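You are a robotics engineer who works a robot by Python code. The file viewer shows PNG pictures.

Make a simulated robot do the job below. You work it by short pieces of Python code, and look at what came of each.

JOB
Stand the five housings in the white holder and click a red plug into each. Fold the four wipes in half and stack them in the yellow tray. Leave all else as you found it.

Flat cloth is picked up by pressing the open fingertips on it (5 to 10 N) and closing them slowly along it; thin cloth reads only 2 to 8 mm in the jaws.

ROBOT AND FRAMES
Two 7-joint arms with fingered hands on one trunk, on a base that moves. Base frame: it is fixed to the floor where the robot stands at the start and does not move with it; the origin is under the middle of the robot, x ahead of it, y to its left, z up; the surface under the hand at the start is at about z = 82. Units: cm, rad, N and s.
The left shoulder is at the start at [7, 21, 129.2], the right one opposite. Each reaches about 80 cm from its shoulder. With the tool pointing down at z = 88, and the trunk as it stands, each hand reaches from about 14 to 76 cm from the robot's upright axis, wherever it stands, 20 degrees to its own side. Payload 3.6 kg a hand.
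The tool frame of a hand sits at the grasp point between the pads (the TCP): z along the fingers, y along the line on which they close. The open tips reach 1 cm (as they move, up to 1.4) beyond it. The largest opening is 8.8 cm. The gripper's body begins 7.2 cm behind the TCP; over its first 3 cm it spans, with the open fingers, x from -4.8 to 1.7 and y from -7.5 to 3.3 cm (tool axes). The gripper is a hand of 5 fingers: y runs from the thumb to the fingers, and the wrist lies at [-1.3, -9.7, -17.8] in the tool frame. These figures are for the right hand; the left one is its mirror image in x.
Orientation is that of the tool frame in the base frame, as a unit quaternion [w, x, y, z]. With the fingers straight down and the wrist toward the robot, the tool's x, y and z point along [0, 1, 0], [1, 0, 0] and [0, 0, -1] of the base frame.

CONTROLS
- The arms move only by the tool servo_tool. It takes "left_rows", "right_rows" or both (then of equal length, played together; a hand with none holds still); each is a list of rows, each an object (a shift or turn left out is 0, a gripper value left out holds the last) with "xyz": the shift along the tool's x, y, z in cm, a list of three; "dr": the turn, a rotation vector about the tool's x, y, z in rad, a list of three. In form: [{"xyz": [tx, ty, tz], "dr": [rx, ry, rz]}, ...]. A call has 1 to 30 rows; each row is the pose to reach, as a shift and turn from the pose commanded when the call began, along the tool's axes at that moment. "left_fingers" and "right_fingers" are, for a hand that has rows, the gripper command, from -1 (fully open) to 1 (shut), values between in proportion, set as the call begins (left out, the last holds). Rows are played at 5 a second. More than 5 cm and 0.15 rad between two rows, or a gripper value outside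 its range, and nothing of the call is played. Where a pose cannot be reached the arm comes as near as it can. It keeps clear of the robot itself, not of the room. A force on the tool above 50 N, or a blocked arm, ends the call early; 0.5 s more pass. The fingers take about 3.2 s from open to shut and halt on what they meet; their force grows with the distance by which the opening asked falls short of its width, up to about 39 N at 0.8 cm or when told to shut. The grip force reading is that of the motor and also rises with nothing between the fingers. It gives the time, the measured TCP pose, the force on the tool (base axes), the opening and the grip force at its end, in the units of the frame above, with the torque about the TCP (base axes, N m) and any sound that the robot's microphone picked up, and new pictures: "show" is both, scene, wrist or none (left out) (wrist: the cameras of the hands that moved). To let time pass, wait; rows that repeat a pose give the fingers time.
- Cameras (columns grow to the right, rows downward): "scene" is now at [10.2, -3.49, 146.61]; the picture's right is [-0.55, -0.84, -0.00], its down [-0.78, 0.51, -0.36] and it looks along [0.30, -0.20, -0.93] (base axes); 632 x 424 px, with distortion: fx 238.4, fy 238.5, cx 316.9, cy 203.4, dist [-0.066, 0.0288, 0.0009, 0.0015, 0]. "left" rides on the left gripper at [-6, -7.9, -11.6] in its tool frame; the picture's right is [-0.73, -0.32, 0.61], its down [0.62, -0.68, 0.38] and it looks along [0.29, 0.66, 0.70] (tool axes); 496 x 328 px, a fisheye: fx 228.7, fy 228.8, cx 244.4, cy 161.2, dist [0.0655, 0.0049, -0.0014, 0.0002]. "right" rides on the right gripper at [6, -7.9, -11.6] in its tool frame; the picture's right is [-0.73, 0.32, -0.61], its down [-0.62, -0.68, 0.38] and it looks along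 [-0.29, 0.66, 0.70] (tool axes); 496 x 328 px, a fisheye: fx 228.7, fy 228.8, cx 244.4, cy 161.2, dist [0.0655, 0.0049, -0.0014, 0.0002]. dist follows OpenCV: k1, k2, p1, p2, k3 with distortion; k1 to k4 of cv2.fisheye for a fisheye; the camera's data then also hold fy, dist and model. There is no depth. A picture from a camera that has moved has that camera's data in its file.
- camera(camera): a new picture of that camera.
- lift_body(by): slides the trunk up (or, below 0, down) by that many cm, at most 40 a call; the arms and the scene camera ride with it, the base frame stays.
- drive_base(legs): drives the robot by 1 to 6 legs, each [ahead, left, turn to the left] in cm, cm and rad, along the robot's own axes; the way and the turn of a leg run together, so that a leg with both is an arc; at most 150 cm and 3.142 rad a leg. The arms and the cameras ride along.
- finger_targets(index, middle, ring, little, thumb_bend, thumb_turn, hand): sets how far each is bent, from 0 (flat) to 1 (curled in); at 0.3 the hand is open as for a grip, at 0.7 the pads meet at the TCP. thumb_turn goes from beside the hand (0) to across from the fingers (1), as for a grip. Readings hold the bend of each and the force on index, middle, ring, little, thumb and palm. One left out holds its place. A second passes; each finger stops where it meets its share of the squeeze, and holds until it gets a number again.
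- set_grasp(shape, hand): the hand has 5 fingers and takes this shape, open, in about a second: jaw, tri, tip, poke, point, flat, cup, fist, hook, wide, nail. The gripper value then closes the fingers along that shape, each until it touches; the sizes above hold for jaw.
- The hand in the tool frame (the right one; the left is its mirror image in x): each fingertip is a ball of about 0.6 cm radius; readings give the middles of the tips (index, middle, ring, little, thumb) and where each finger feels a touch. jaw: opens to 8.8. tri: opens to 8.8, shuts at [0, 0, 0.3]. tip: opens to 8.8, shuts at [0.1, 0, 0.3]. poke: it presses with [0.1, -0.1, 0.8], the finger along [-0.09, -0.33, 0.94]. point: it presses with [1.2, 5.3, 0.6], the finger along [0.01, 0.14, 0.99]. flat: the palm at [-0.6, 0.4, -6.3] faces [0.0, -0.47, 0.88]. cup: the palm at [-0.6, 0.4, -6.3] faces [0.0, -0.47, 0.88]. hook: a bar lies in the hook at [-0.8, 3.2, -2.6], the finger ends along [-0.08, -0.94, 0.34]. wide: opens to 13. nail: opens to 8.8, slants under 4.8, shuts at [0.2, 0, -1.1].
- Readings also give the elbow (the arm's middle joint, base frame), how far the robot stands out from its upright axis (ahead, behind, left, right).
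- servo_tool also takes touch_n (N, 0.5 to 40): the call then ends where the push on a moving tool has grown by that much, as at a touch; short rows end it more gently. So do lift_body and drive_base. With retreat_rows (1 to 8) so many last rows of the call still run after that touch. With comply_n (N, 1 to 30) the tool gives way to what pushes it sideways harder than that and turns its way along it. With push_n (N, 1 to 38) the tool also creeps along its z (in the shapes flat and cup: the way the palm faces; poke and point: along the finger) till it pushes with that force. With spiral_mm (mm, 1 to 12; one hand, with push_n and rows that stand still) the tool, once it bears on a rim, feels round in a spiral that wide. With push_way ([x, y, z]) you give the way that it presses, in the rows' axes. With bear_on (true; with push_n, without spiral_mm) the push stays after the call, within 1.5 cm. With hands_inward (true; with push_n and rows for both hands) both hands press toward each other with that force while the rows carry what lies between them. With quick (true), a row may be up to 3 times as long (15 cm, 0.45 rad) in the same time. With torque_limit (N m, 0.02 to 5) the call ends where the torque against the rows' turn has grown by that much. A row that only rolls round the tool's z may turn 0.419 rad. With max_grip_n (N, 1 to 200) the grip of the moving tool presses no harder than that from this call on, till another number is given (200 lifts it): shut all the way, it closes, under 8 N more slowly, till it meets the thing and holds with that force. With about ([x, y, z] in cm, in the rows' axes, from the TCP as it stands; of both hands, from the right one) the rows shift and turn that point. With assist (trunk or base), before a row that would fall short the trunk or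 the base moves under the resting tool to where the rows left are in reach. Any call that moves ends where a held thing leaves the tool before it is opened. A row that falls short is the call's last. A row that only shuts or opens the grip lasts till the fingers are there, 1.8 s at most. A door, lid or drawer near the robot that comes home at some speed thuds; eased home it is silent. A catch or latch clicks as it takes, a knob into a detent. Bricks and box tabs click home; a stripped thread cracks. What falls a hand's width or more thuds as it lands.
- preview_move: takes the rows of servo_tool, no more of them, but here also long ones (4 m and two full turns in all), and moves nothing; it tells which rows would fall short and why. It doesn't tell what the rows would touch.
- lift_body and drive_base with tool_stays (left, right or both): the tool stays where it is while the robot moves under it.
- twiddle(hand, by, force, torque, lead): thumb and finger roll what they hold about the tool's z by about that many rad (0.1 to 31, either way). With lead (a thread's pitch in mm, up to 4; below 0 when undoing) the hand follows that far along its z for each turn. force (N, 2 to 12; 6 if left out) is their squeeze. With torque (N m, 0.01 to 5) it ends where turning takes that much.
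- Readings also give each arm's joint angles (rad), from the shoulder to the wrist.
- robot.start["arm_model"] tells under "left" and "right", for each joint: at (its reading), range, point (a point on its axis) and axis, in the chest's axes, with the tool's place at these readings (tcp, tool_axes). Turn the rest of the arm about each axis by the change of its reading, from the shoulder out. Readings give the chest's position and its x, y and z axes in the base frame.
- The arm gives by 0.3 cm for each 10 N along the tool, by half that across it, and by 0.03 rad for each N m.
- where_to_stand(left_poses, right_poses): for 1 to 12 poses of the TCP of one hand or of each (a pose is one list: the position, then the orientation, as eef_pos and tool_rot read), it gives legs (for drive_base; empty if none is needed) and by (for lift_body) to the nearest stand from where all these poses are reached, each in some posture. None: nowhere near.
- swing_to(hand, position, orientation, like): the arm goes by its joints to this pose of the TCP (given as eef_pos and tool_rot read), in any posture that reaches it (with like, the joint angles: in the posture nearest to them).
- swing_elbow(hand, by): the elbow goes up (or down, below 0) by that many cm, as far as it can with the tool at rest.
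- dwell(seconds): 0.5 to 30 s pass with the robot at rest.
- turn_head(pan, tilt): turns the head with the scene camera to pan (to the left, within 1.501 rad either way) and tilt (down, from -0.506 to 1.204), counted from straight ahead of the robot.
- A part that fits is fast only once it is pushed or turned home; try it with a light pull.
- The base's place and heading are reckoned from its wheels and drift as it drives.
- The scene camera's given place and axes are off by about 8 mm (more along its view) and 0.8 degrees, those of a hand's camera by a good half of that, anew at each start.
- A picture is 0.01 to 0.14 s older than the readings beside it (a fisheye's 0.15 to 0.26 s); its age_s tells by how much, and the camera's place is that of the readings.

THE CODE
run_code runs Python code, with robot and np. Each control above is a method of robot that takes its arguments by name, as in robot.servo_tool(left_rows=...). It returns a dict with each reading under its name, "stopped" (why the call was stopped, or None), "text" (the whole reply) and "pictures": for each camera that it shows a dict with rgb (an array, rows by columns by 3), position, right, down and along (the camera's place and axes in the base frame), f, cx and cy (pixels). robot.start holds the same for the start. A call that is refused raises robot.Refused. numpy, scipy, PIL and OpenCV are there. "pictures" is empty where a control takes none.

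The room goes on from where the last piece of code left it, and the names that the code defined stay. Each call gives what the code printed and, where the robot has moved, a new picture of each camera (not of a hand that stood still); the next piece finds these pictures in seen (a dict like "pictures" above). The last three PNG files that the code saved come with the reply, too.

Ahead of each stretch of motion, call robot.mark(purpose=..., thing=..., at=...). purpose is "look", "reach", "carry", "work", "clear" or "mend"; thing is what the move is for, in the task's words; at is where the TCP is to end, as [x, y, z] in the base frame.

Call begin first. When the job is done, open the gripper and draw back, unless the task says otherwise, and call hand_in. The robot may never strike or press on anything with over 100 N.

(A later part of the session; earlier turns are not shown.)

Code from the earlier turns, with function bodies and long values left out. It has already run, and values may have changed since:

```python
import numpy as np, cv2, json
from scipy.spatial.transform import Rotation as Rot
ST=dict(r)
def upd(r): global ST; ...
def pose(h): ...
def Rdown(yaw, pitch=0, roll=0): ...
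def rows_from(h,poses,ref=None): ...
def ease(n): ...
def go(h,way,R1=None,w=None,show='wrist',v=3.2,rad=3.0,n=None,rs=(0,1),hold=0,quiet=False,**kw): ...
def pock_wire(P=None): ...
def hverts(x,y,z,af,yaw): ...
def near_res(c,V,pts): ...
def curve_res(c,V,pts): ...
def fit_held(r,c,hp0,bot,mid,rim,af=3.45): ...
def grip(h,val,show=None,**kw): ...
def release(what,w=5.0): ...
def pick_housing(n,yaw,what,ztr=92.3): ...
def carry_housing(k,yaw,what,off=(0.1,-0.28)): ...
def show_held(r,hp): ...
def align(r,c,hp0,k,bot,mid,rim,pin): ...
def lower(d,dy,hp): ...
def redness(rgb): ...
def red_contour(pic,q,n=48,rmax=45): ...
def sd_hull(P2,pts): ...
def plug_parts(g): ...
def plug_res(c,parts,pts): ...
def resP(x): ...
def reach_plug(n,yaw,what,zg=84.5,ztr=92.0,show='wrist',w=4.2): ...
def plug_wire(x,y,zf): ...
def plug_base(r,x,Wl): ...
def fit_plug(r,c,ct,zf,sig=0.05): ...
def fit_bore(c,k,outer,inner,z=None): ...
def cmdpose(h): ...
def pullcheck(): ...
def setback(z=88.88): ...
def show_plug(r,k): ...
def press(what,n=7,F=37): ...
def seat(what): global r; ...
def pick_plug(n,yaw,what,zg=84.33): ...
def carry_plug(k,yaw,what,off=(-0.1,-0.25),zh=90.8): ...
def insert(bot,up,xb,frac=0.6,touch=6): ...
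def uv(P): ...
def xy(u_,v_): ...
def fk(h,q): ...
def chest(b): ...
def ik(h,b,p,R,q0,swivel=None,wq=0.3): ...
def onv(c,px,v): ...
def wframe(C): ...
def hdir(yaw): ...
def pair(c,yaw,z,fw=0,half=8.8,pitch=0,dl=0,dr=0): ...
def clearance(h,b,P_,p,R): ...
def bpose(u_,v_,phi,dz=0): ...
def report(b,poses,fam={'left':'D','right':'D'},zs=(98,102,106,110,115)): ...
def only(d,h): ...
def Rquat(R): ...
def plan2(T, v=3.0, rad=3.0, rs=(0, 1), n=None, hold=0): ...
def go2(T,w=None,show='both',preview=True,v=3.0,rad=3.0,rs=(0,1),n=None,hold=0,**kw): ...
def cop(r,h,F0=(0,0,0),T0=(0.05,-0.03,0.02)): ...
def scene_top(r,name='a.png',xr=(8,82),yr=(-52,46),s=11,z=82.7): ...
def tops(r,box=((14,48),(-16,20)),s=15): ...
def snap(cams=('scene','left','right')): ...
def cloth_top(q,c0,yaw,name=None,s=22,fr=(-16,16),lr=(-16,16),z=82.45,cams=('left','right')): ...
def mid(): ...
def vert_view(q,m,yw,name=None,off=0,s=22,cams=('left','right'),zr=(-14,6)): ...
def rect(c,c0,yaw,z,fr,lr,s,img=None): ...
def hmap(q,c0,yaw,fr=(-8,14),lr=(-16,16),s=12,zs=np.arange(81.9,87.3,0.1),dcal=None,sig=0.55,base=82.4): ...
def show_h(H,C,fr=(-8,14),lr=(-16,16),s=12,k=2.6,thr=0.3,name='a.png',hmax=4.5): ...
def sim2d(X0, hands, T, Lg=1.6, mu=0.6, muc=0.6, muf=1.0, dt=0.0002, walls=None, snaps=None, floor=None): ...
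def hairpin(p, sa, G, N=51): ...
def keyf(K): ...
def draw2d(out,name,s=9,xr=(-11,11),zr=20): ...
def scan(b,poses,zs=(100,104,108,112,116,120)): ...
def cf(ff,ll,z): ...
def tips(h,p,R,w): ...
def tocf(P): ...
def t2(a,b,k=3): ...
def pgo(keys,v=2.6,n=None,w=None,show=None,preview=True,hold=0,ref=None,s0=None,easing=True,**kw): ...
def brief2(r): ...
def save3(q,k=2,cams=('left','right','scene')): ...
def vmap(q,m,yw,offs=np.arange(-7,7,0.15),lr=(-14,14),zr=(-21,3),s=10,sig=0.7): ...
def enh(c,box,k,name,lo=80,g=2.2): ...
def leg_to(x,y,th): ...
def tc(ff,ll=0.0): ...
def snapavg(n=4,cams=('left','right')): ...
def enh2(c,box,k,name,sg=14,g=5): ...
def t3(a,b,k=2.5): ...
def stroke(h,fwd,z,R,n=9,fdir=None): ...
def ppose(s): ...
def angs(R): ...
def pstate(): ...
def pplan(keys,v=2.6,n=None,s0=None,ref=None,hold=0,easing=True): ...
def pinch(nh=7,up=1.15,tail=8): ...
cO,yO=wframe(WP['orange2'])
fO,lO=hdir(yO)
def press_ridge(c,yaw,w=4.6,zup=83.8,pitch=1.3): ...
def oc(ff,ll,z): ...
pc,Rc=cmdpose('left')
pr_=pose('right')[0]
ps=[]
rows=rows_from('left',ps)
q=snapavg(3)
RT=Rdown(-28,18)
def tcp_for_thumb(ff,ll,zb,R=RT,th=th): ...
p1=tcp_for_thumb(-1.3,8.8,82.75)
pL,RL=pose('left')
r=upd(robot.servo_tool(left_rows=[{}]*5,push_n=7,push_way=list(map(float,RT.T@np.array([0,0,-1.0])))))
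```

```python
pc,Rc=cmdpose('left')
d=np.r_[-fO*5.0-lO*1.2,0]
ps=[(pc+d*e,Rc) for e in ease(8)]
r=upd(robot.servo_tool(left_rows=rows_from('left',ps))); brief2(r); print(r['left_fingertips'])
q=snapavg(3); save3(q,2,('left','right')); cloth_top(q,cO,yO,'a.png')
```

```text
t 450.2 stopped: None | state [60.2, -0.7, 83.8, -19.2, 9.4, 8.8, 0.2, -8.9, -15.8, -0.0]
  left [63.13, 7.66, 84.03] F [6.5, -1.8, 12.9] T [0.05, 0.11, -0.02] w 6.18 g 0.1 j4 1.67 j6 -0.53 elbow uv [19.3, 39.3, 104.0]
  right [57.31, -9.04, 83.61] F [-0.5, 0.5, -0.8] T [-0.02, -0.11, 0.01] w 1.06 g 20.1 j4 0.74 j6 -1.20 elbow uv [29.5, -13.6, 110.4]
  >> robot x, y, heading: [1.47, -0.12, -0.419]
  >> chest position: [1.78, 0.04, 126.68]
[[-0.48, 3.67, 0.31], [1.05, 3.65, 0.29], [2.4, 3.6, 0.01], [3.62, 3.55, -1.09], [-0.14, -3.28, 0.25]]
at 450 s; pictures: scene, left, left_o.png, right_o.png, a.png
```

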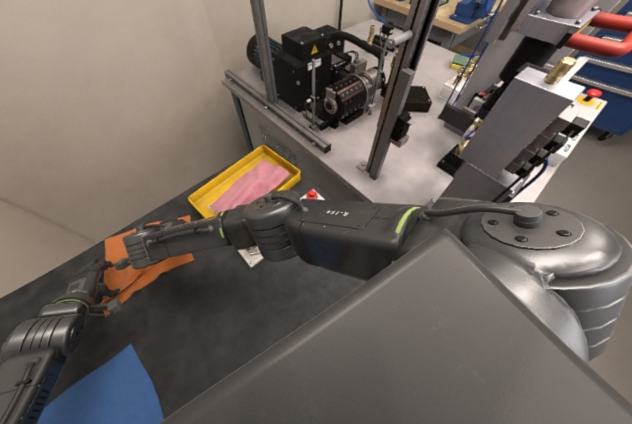

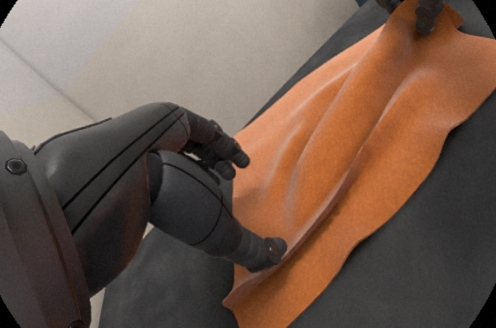

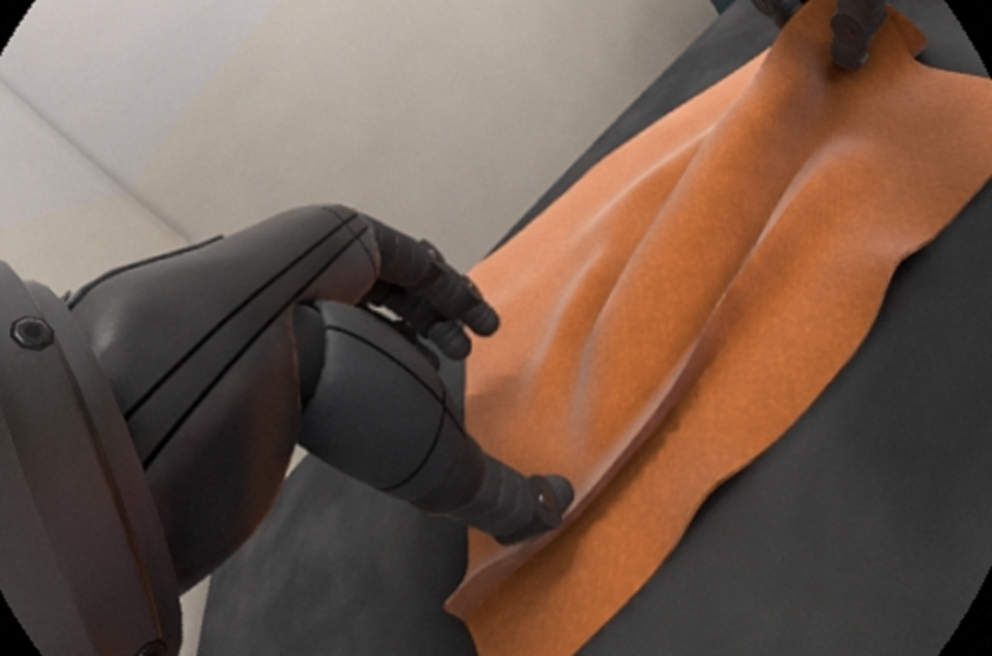

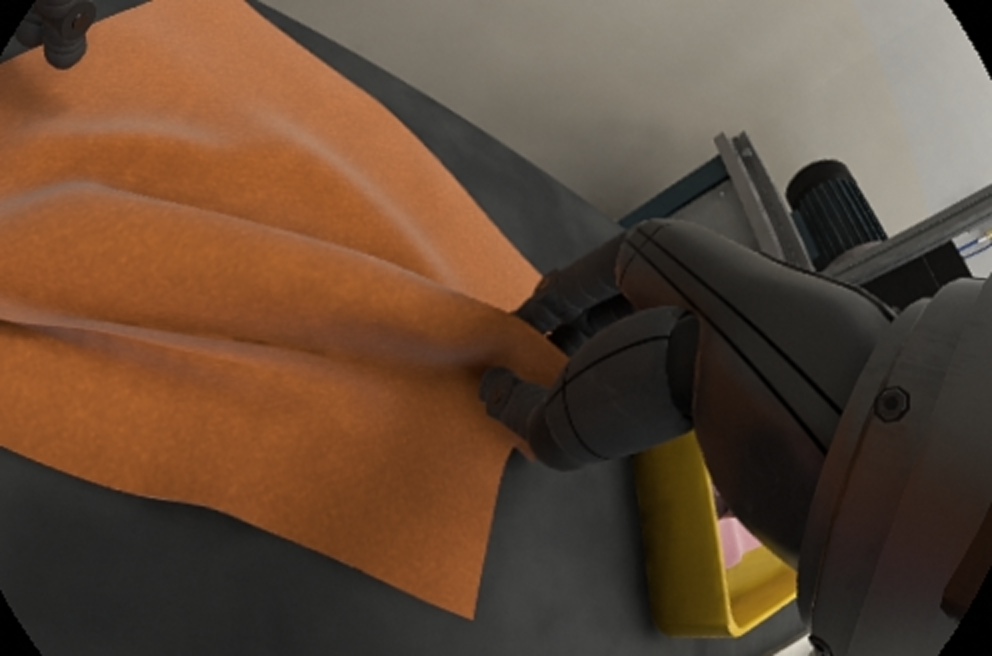

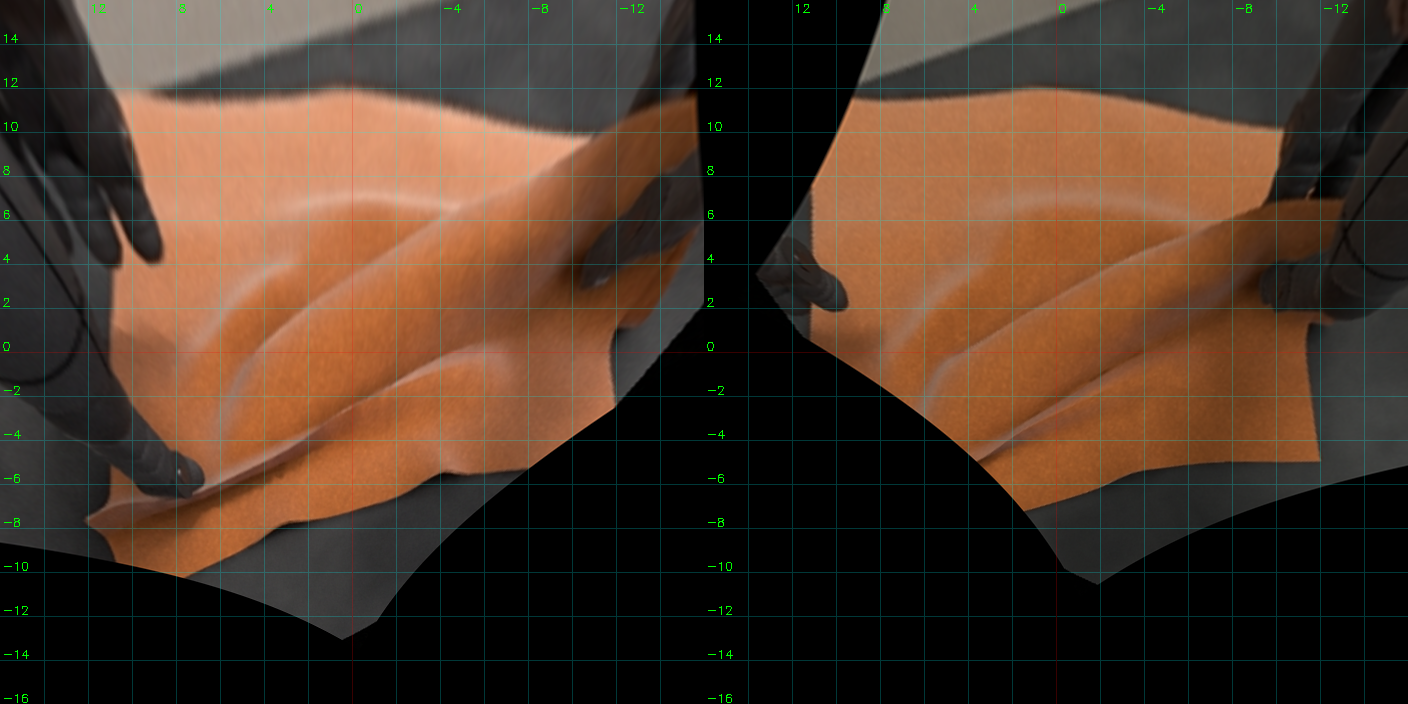

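```python
pL,RL=pose('left'); RS=Rdown(-32,0.3)
p1=oc(-0.9,8.0,83.45)
robot.mark(purpose='work',thing='orange wipe',at=[float(x) for x in oc(3.4,8.3,83.6)])
r=go('left',[pL+np.array([0,0,0.9]),p1+np.array([0,0,1.0]),p1],RS,w=8.8,n=8,show=None,quiet=True,rad=0.6); brief2(r); print(r['left_fingertips'])
r=upd(robot.servo_tool(left_rows=[{}]*5,push_n=8)); brief2(r); print(r['left_fingertips'],cmdpose('left')[0])
q=snapavg(3); save3(q,2,('left','right')); cloth_top(q,cO,yO,'a.png')
```

```text
t 452.3 stopped: None | state [60.8, -1.1, 83.3, -24.1, 0.7, 8.7, -0.3, -7.9, -10.9, -0.3]
  left [64.41, 6.91, 82.97] F [-1.1, 1.6, 3.9] T [-0.12, -0.18, 0.03] w 8.27 g 0.0 j4 1.50 j6 -0.81 elbow uv [25.7, 38.4, 106.3]
  right [57.29, -9.04, 83.64] F [0.0, 0.0, -0.4] T [0.02, -0.02, -0.01] w 1.03 g 19.8 j4 0.74 j6 -1.21 elbow uv [29.5, -13.7, 110.4]
  >> robot x, y, heading: [1.47, -0.12, -0.419]
  >> chest position: [1.76, 0.12, 126.68]
[[-0.51, 4.87, 0.23], [0.9, 4.91, 0.29], [2.31, 4.98, 0.02], [3.62, 4.6, -1.48], [-0.08, -5.11, 0.13]]
t 453.9 stopped: None | state [60.8, -1.1, 83.3, -24.3, 1.0, 8.7, -0.3, -7.5, -10.6, -0.3]
  left [64.44, 6.89, 82.97] F [-2.9, 3.5, 9.0] T [-0.2, -0.41, 0.04] w 8.58 g 0.1 j4 1.50 j6 -0.80 elbow uv [25.6, 38.3, 106.2]
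  right [57.24, -9.02, 83.66] F [-0.1, -0.1, -0.5] T [0.02, -0.05, 0.0] w 1.03 g 20.1 j4 0.74 j6 -1.20 elbow uv [29.5, -13.6, 110.5]
  >> robot x, y, heading: [1.46, -0.12, -0.419]
  >> chest position: [1.63, 0.16, 126.68]
[[-0.51, 4.87, 0.23], [1.02, 4.89, 0.38], [2.31, 4.98, 0.02], [3.62, 4.6, -1.48], [-0.08, -5.11, 0.13]] [64.414  6.921 82.539]
at 454 s; pictures: scene, left, left_o.png, right_o.png, a.png
```

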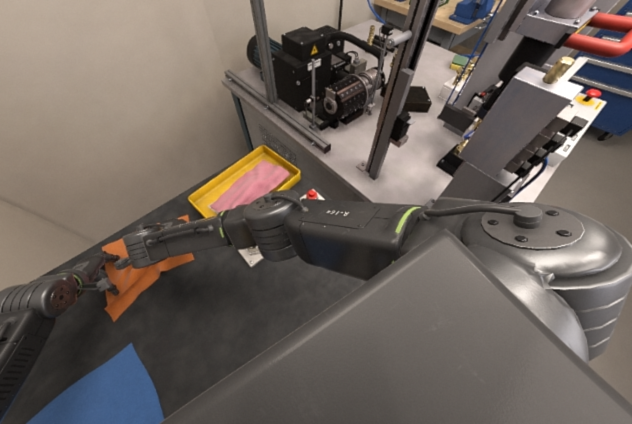

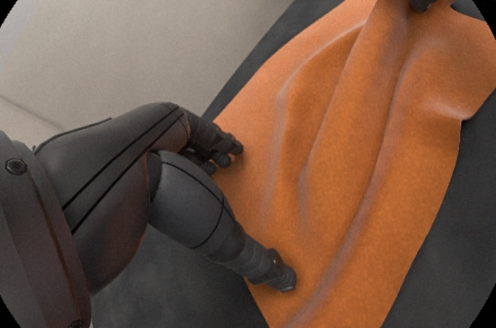

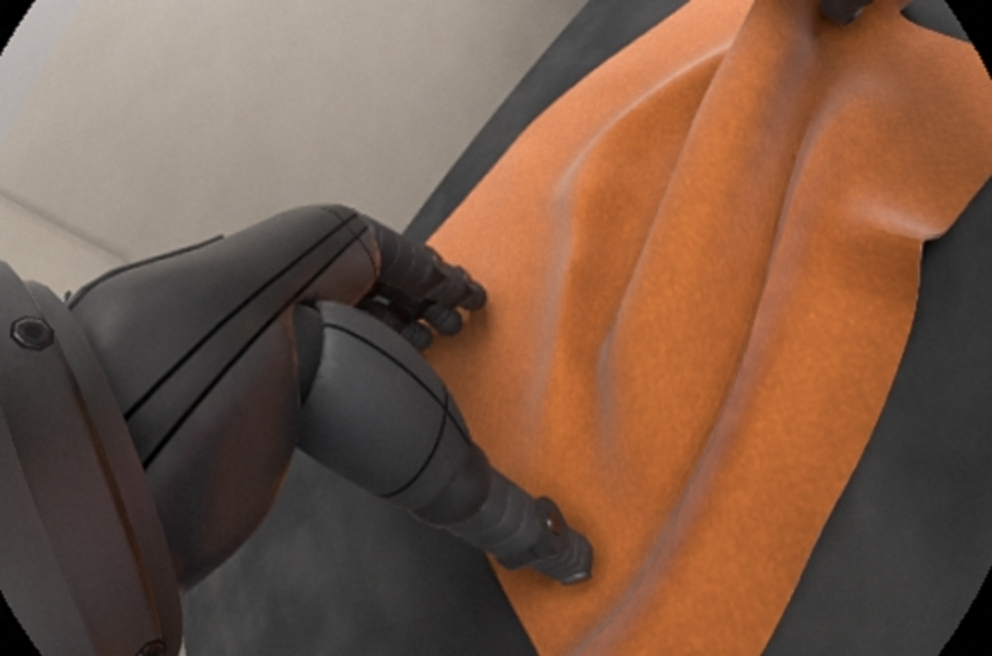

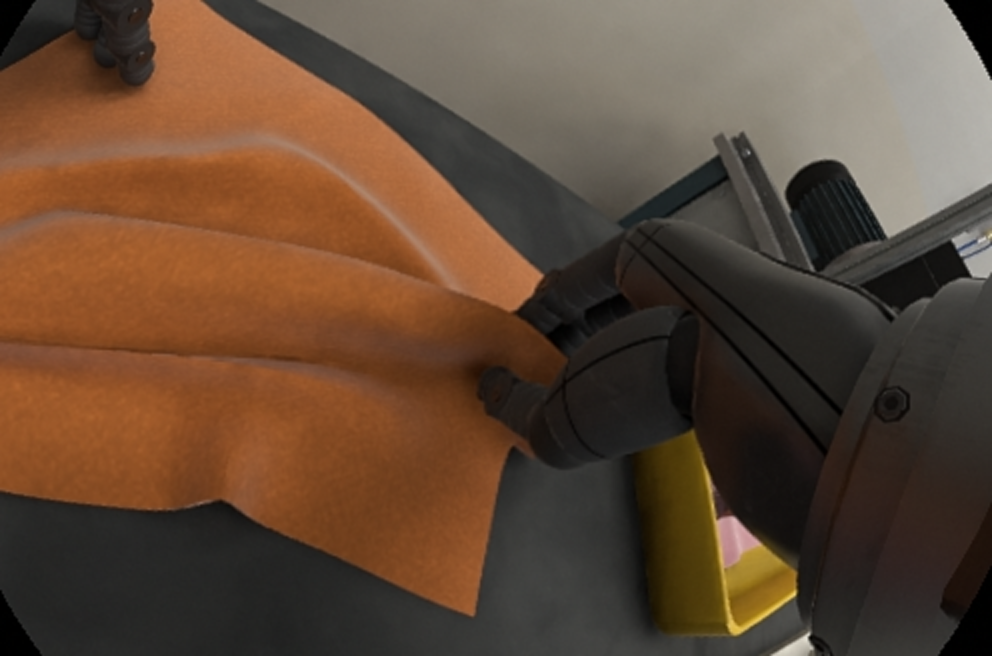

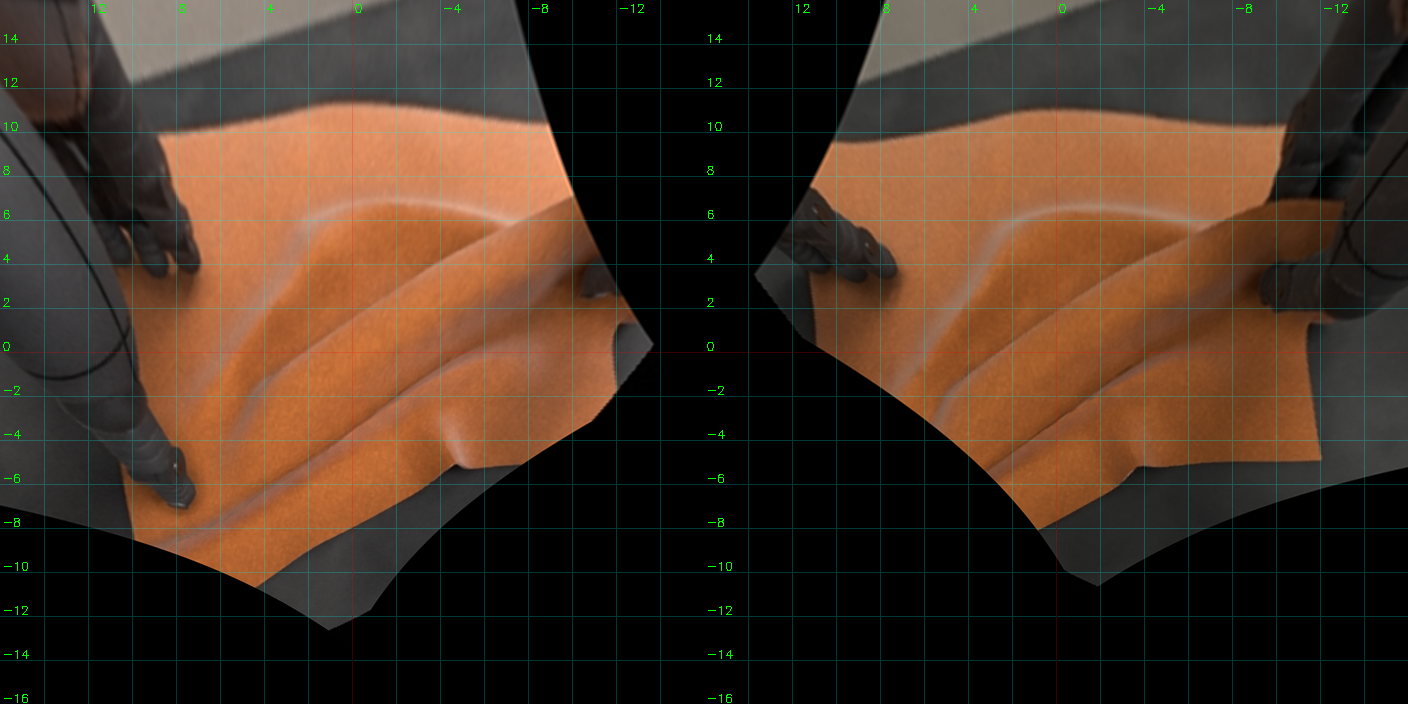

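```python
pc,Rc=cmdpose('left'); ps=[]
for i in range(13):
    e=min(1,(i+1)/10); p=oc(-0.9+1.7*e,8.0+0.4*e,82.54+0.28*min(1,(i+1)/4)); ps.append((p,Rdown(-32,0.3+1.7*min(1,(i+1)/3))))
for z in [83.2,83.5]+[83.55]*7: ps.append((oc(0.8,8.4,z),Rdown(-32,1.5)))
r=upd(robot.servo_tool(left_rows=rows_from('left',ps),left_fingers=1,max_grip_n=20)); brief2(r); print(r['left_fingertips'])
q=snapavg(3); save3(q,2,('left','right')); cloth_top(q,cO,yO,'a.png')
```

```text
t 458.8 stopped: None | state [61.8, -1.4, 83.4, -30.5, 0.9, 8.8, -0.2, -1.8, -4.4, -0.0]
  left [66.27, 6.2, 83.14] F [-1.4, 1.2, 1.7] T [-0.01, -0.01, 0.0] w 3.92 g 20.3 j4 1.41 j6 -0.80 elbow uv [27.1, 37.3, 106.3]
  right [57.3, -9.01, 83.64] F [-0.2, -0.1, -0.8] T [0.01, -0.08, 0.01] w 1.03 g 20.0 j4 0.74 j6 -1.21 elbow uv [29.5, -13.7, 110.4]
  >> robot x, y, heading: [1.47, -0.12, -0.419]
  >> chest position: [1.79, 0.13, 126.68]
[[-0.53, 1.31, 0.22], [0.87, -0.07, 0.2], [2.21, 0.36, -0.01], [3.57, 0.55, -0.99], [0.02, -3.37, 0.48]]
at 459 s; pictures: scene, left, left_o.png, right_o.png, a.png
```

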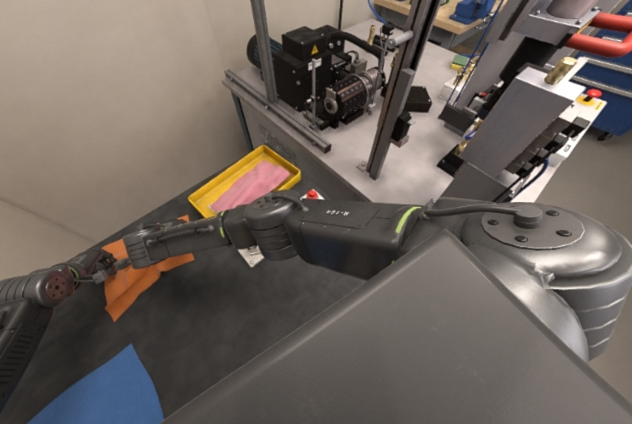

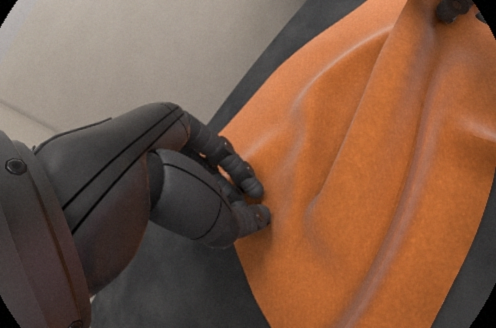

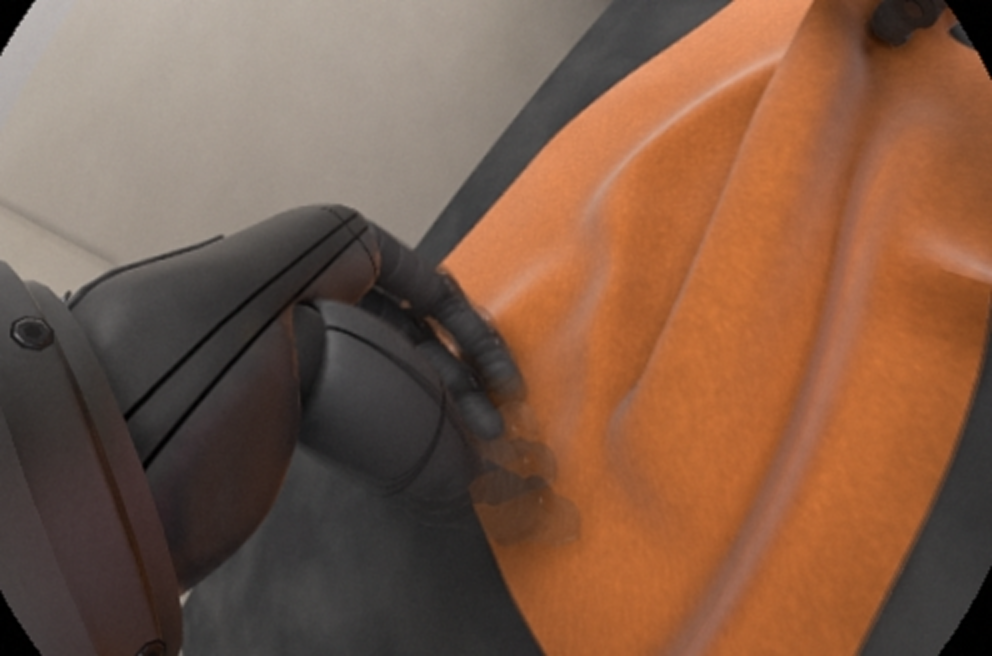

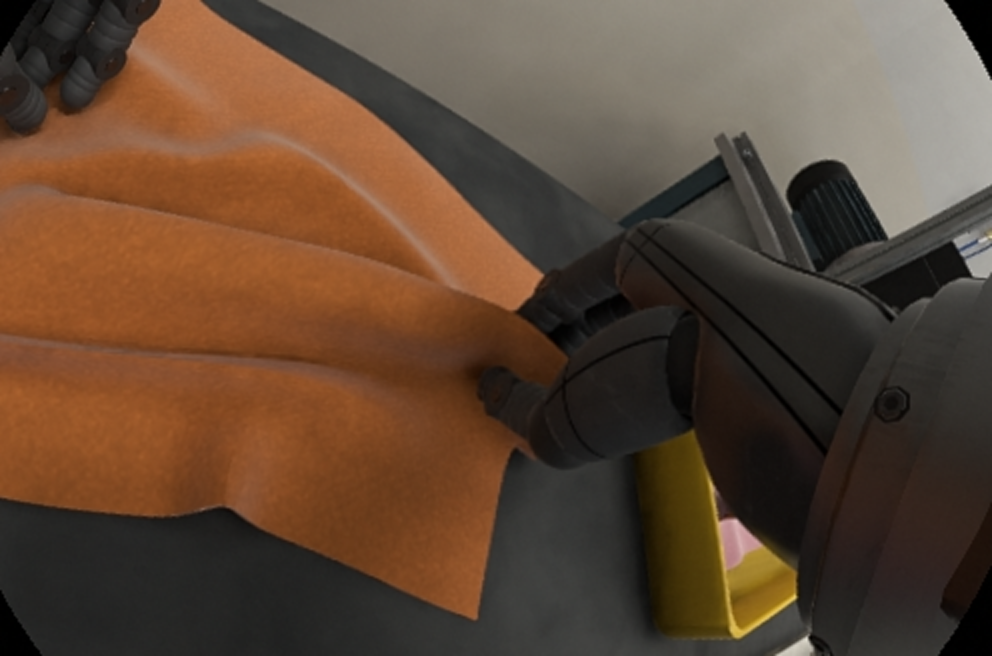

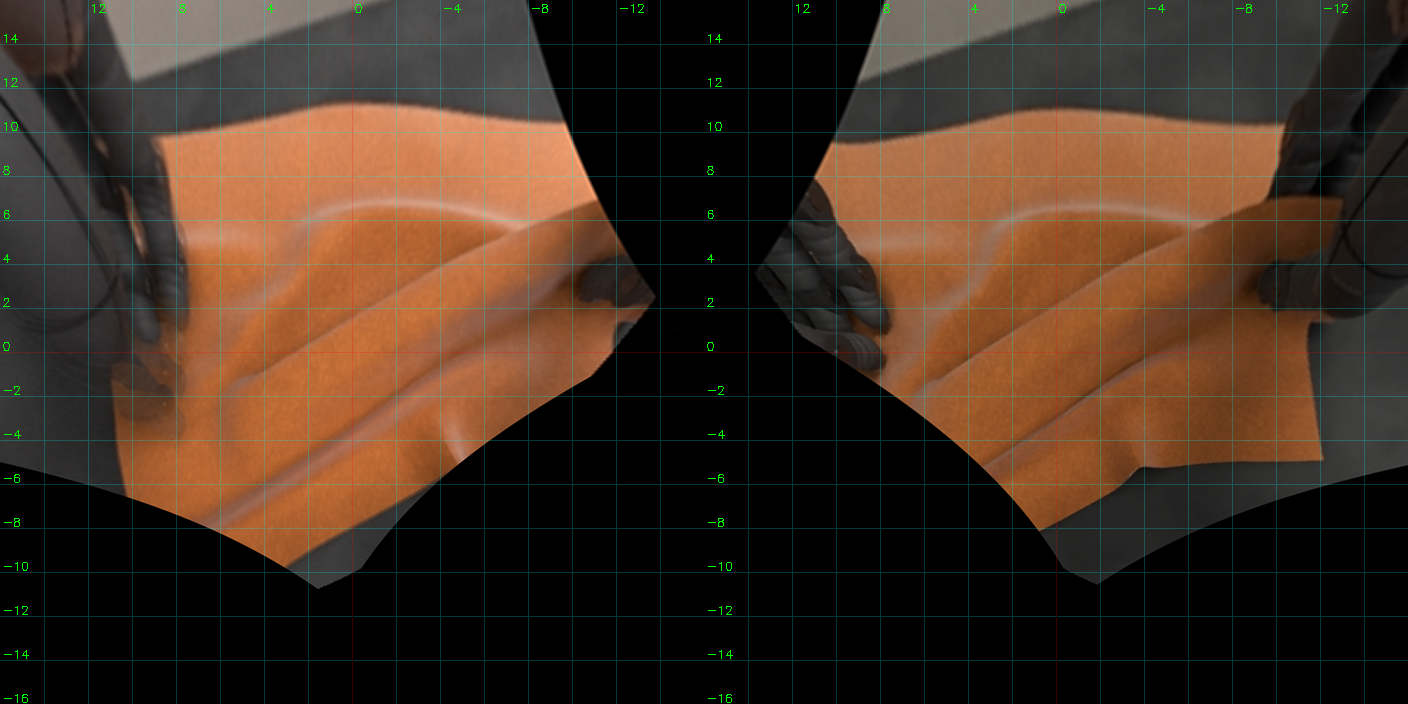

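```python
print(cmdpose('left')[0],pose('left')[0])
print(robot.preview_move(left_rows=[{}],right_rows=[{}])['text'])
q=snapavg(3); save3(q,2,('left','right')); cloth_top(q,cO,yO,'a.png')
```

```text
[66.449  6.152 83.127] [66.27  6.2  83.14]
every row is in reach
left fingertips at the last pose, as now bent (base frame): [[66.7, 5.4, 82.8], [66.5, 7.1, 82.8], [67.5, 8.2, 83.1], [68.3, 9.2, 84.1], [65.5, 6.7, 82.9]]
right fingertips at the last pose, as now bent (base frame): [[58.9, -9.4, 83.3], [57.7, -10.3, 83.2], [56.6, -11.3, 83.6], [56.0, -12.4, 84.6], [57.8, -8.9, 83.9]]
at 459 s; pictures: scene, left_o.png, right_o.png, a.png
```

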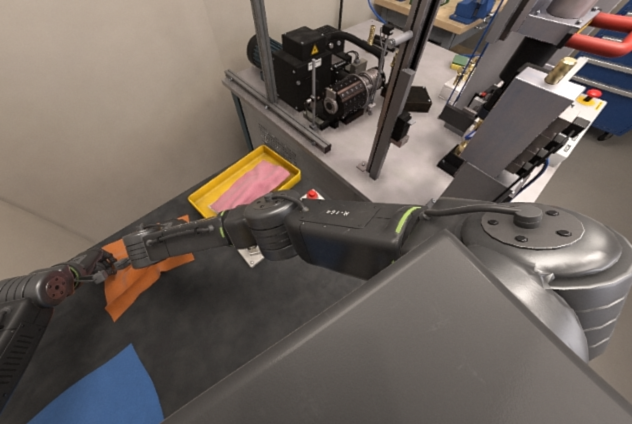

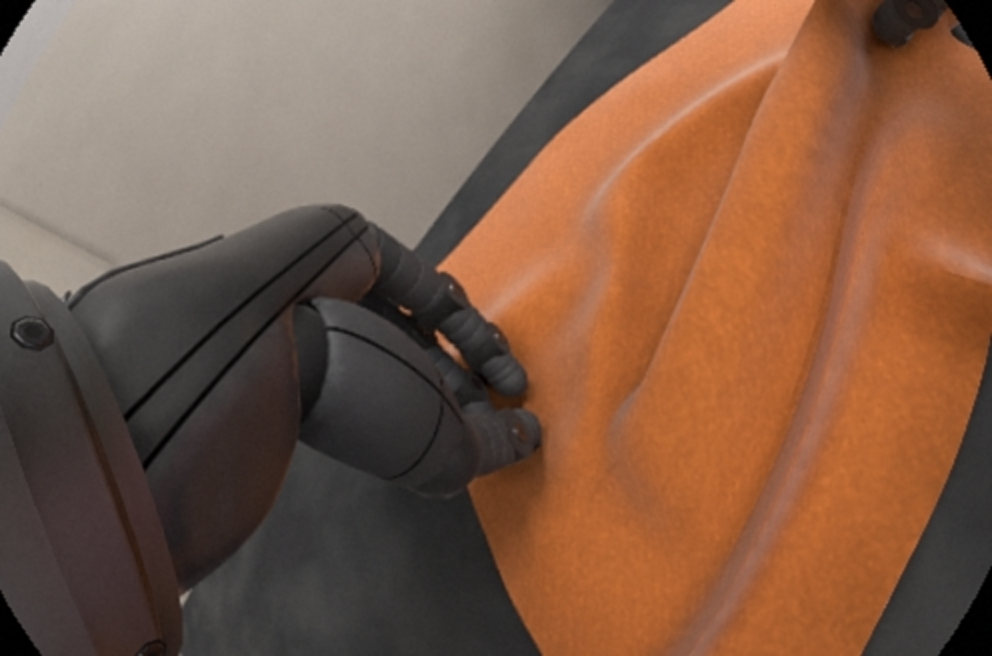

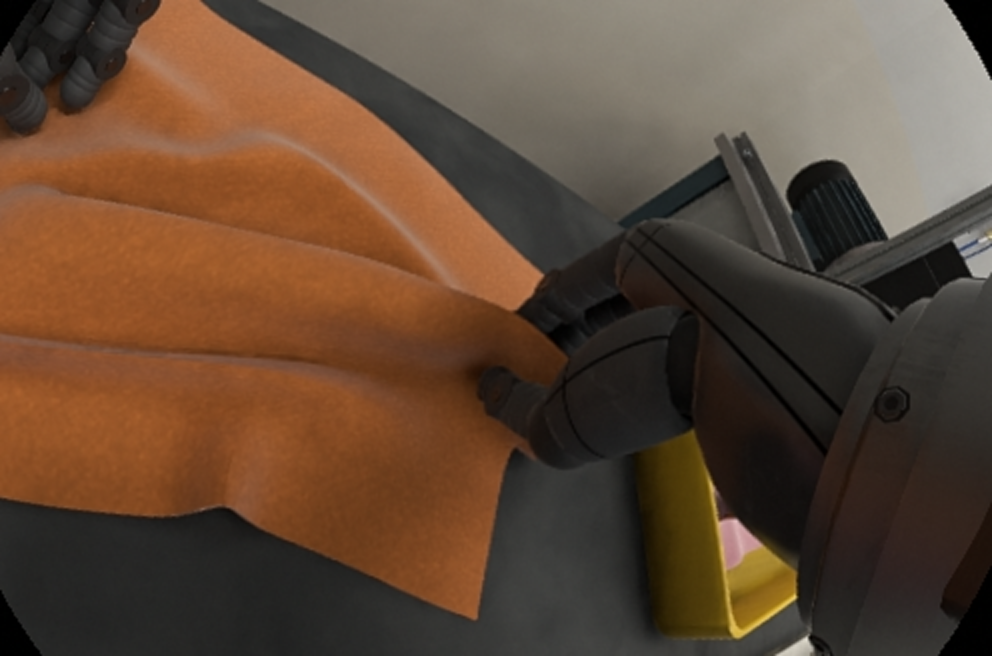

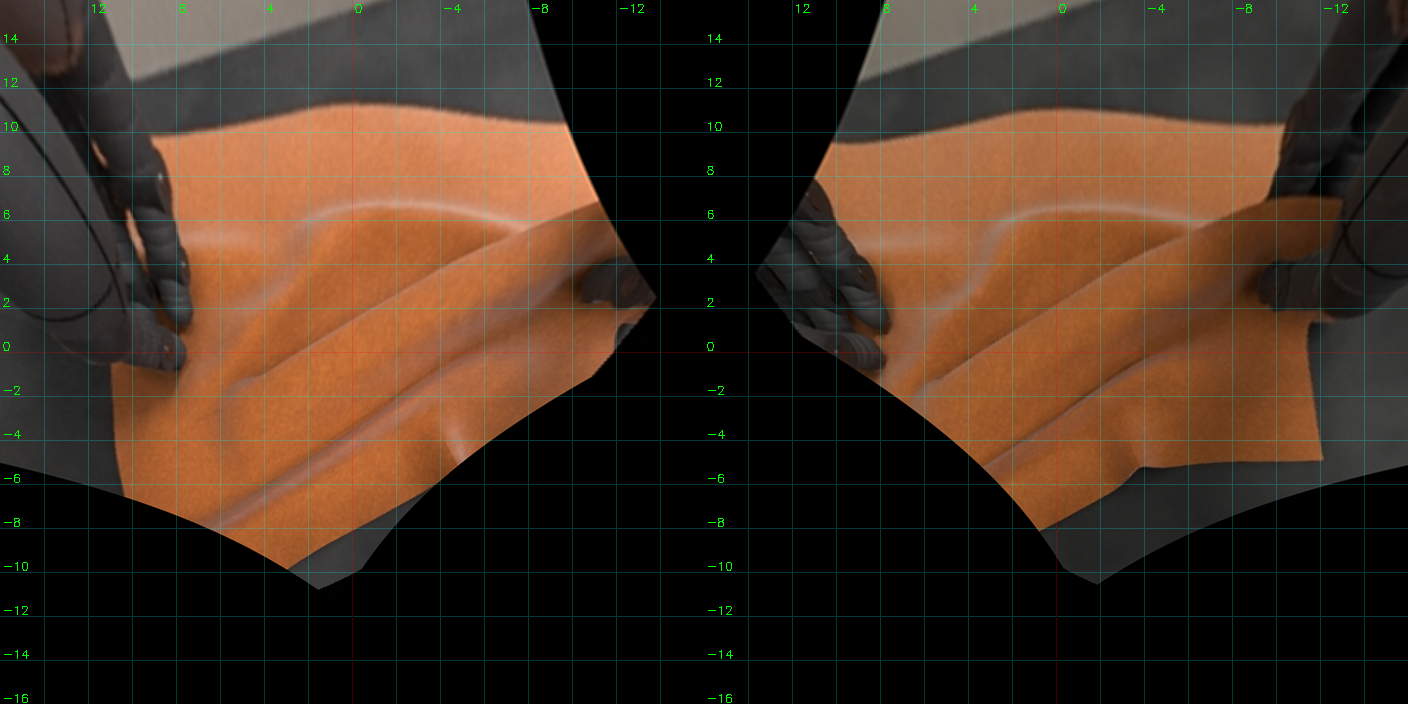

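```python
RT=Rdown(-26,18)
p1=tcp_for_thumb(-6.8,7.7,82.6,RT); pL,RL=pose('left')
robot.mark(purpose='mend',thing='orange wipe',at=[float(x) for x in tcp_for_thumb(0.7,8.4,82.3,RT)])
r=go('left',[pL+np.array([0,0,2.0]),p1+np.array([0,0,1.8]),p1],RT,w=6.0,n=12,show=None,quiet=True,rad=1.6); brief2(r); print(r['left_fingertips'])
r=upd(robot.servo_tool(left_rows=[{}]*4,push_n=7,push_way=list(map(float,RT.T@np.array([0,0,-1.0]))))); brief2(r); print(r['left_fingertips'])
q=snapavg(2); cloth_top(q,cO,yO,'b.png')
pc,Rc=cmdpose('left')
d=np.r_[fO*6.0+lO*0.7,0]
ps=[(pc+d*e,Rot.from_euler('z',-5*e,degrees=True).as_matrix()@Rc) for e in ease(10)]
r=upd(robot.servo_tool(left_rows=rows_from('left',ps,(pc,Rc)))); brief2(r); print(r['left_fingertips'])
q=snapavg(3); save3(q,2,('left','right')); cloth_top(q,cO,yO,'a.png')
```

```text
t 462.5 stopped: None | state [60.0, -0.4, 84.1, -17.0, 9.4, 9.0, 0.5, -8.8, -18.0, 0.1]
  left [62.59, 8.22, 84.56] F [-1.0, 0.4, 0.1] T [0.0, -0.07, 0.06] w 6.21 g 0.1 j4 1.72 j6 -0.57 elbow uv [18.5, 39.6, 103.9]
  right [57.33, -9.03, 83.61] F [-0.5, 0.0, -0.3] T [0.0, -0.08, 0.02] w 1.03 g 19.4 j4 0.74 j6 -1.21 elbow uv [29.5, -13.7, 110.4]
  >> robot x, y, heading: [1.47, -0.12, -0.419]
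  >> chest position: [1.81, 0.14, 126.67]
[[-0.54, 3.53, 0.4], [0.9, 3.5, 0.33], [2.27, 3.78, 0.04], [3.66, 3.82, -1.03], [-0.03, -3.71, 0.31]]
t 463.4 stopped: None | state [59.9, -0.4, 83.9, -17.1, 9.4, 9.0, 0.2, -8.6, -17.9, 0.1]
  left [62.54, 8.17, 84.16] F [-2.0, 1.4, 7.3] T [0.09, 0.15, 0.05] w 6.16 g 0.1 j4 1.70 j6 -0.56 elbow uv [18.5, 39.4, 103.8]
  right [57.24, -9.05, 83.67] F [-0.5, 0.0, -0.7] T [0.0, -0.11, 0.01] w 1.03 g 19.7 j4 0.74 j6 -1.20 elbow uv [29.5, -13.7, 110.5]
  >> robot x, y, heading: [1.46, -0.12, -0.419]
  >> chest position: [1.64, 0.13, 126.69]
[[-0.54, 3.53, 0.4], [0.9, 3.5, 0.33], [2.27, 3.78, 0.04], [3.66, 3.82, -1.03], [0.04, -3.57, 0.3]]
t 465.9 stopped: None | state [62.6, -1.8, 83.9, -36.1, 9.2, 9.0, 0.2, 5.6, 1.1, 0.1]
  left [67.89, 5.54, 84.15] F [-4.6, 1.0, 7.3] T [0.15, 0.25, 0.09] w 6.06 g 0.0 j4 1.45 j6 -0.47 elbow uv [24.7, 38.0, 105.2]
  right [57.25, -9.05, 83.66] F [-0.8, -0.1, -0.7] T [0.0, -0.14, 0.02] w 1.03 g 20.4 j4 0.73 j6 -1.20 elbow uv [29.5, -13.6, 110.5]
  >> robot x, y, heading: [1.46, -0.12, -0.419]
  >> chest position: [1.63, 0.12, 126.68]
[[-0.54, 3.53, 0.4], [0.9, 3.5, 0.33], [2.27, 3.78, 0.04], [3.66, 3.82, -1.03], [-0.07, -3.67, 0.35]]
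at 466 s; pictures: scene, left, left_o.png, right_o.png, a.png
```

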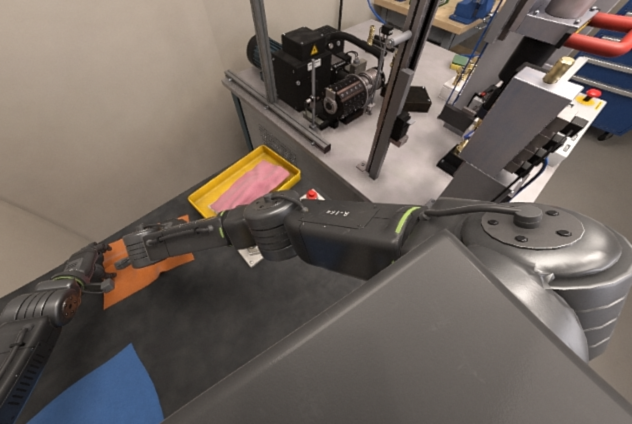

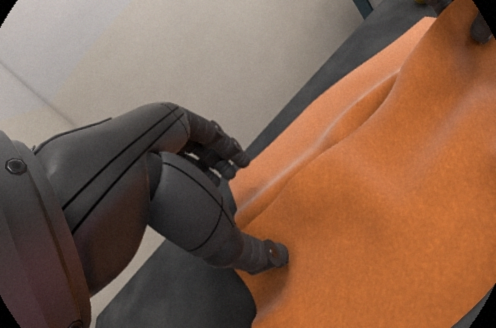

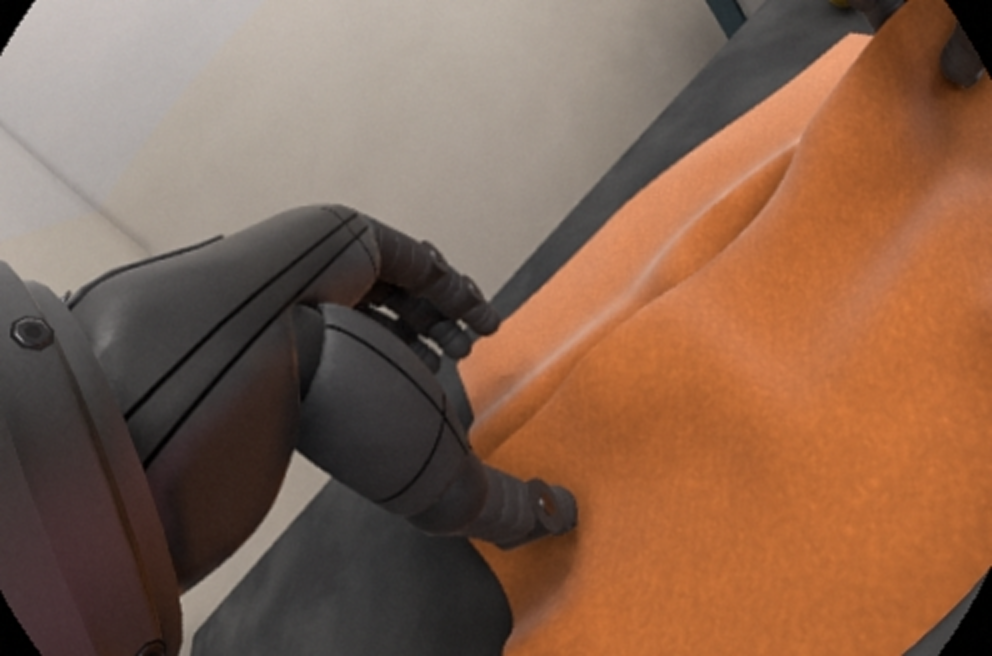

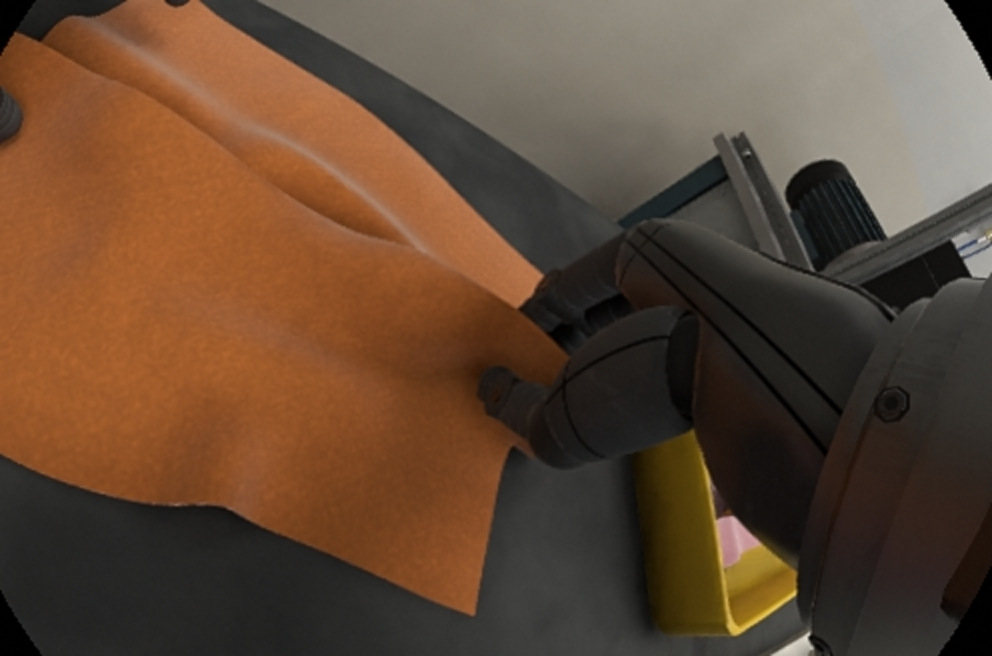

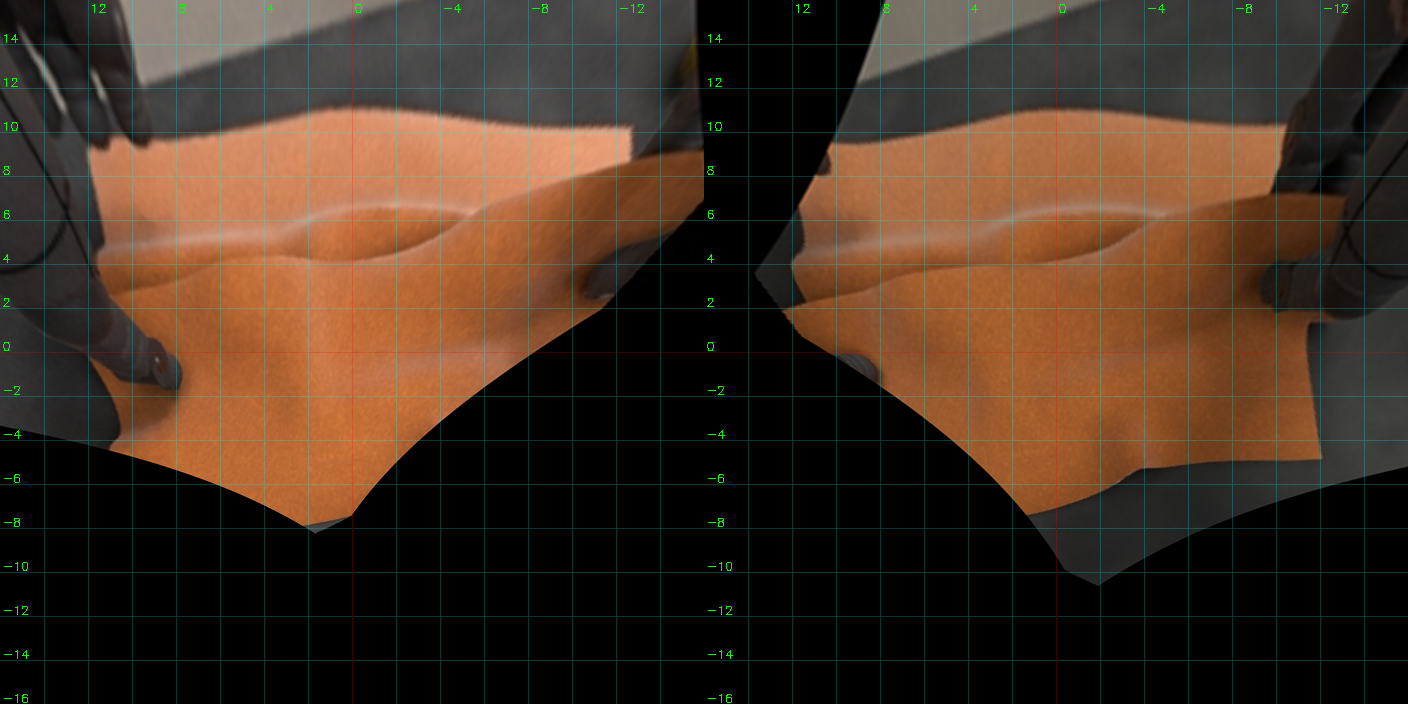

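```python
pc,Rc=cmdpose('left'); pL,RL=pose('left'); thw=pL+RL@np.array(ST['left_fingertips'][4]); print((thw[:2]-cO)@fO,(thw[:2]-cO)@lO,thw[2])
ft,lt=(thw[:2]-cO)@fO,(thw[:2]-cO)@lO
robot.mark(purpose='work',thing='orange wipe',at=[float(x) for x in oc(0.3,lt,83.4)])
ps=[]
for e in ease(6):
    R_=Rdown(-32,18-16.5*e); ps.append((tcp_for_thumb(ft-0.3*e,lt,82.5,R_),R_))
print(ps[-1][0])
r=upd(robot.servo_tool(left_rows=rows_from('left',ps,(pc,Rc)))); brief2(r)
pL,RL=pose('left'); f0=(pL[:2]-cO)@fO
ps=[(oc(f0+(0.2-f0)*min(1,(i+1)/8),lt,83.38),Rdown(-32,1.5)) for i in range(15)]
r=upd(robot.servo_tool(left_rows=rows_from('left',ps),left_fingers=1,max_grip_n=20)); brief2(r); print(r['left_fingertips'])
q=snapavg(3); save3(q,2,('left','right')); cloth_top(q,cO,yO,'a.png')
```

```text
-0.9607756325953984 8.487195854206574 82.7132443736467
[67.719  5.459 83.524]
t 467.4 stopped: None | state [62.6, -1.8, 83.6, -35.8, 1.6, 8.9, -0.1, 3.6, 0.8, -0.2]
  left [67.76, 5.42, 83.49] F [-0.4, 0.9, -0.6] T [-0.12, -0.08, -0.01] w 6.04 g 0.1 j4 1.36 j6 -0.75 elbow uv [28.6, 37.2, 107.3]
  right [57.34, -9.04, 83.61] F [-0.5, 0.0, -0.6] T [0.01, -0.1, 0.02] w 1.03 g 20.2 j4 0.74 j6 -1.21 elbow uv [29.5, -13.8, 110.4]
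  >> robot x, y, heading: [1.46, -0.12, -0.419]
  >> chest position: [1.86, 0.1, 126.67]
t 470.7 stopped: None | state [61.6, -1.2, 83.5, -28.8, 1.1, 8.9, -0.1, -3.4, -6.1, -0.1]
  left [65.93, 6.6, 83.47] F [0.2, 1.1, 2.4] T [-0.07, -0.1, -0.01] w 0.0 g 19.4 j4 1.45 j6 -0.76 elbow uv [27.2, 38.6, 107.5]
  right [57.33, -9.02, 83.61] F [-0.5, 0.2, -0.6] T [-0.02, -0.11, 0.0] w 1.03 g 19.7 j4 0.74 j6 -1.21 elbow uv [29.5, -13.7, 110.4]
  >> robot x, y, heading: [1.47, -0.12, -0.419]
  >> chest position: [1.83, 0.12, 126.67]
[[-0.57, 0.3, 0.44], [0.92, -0.02, 0.38], [2.29, -0.14, -0.06], [3.5, 0.06, -1.01], [-0.08, -0.63, 0.31]]
at 471 s; pictures: scene, left, left_o.png, right_o.png, a.png
```

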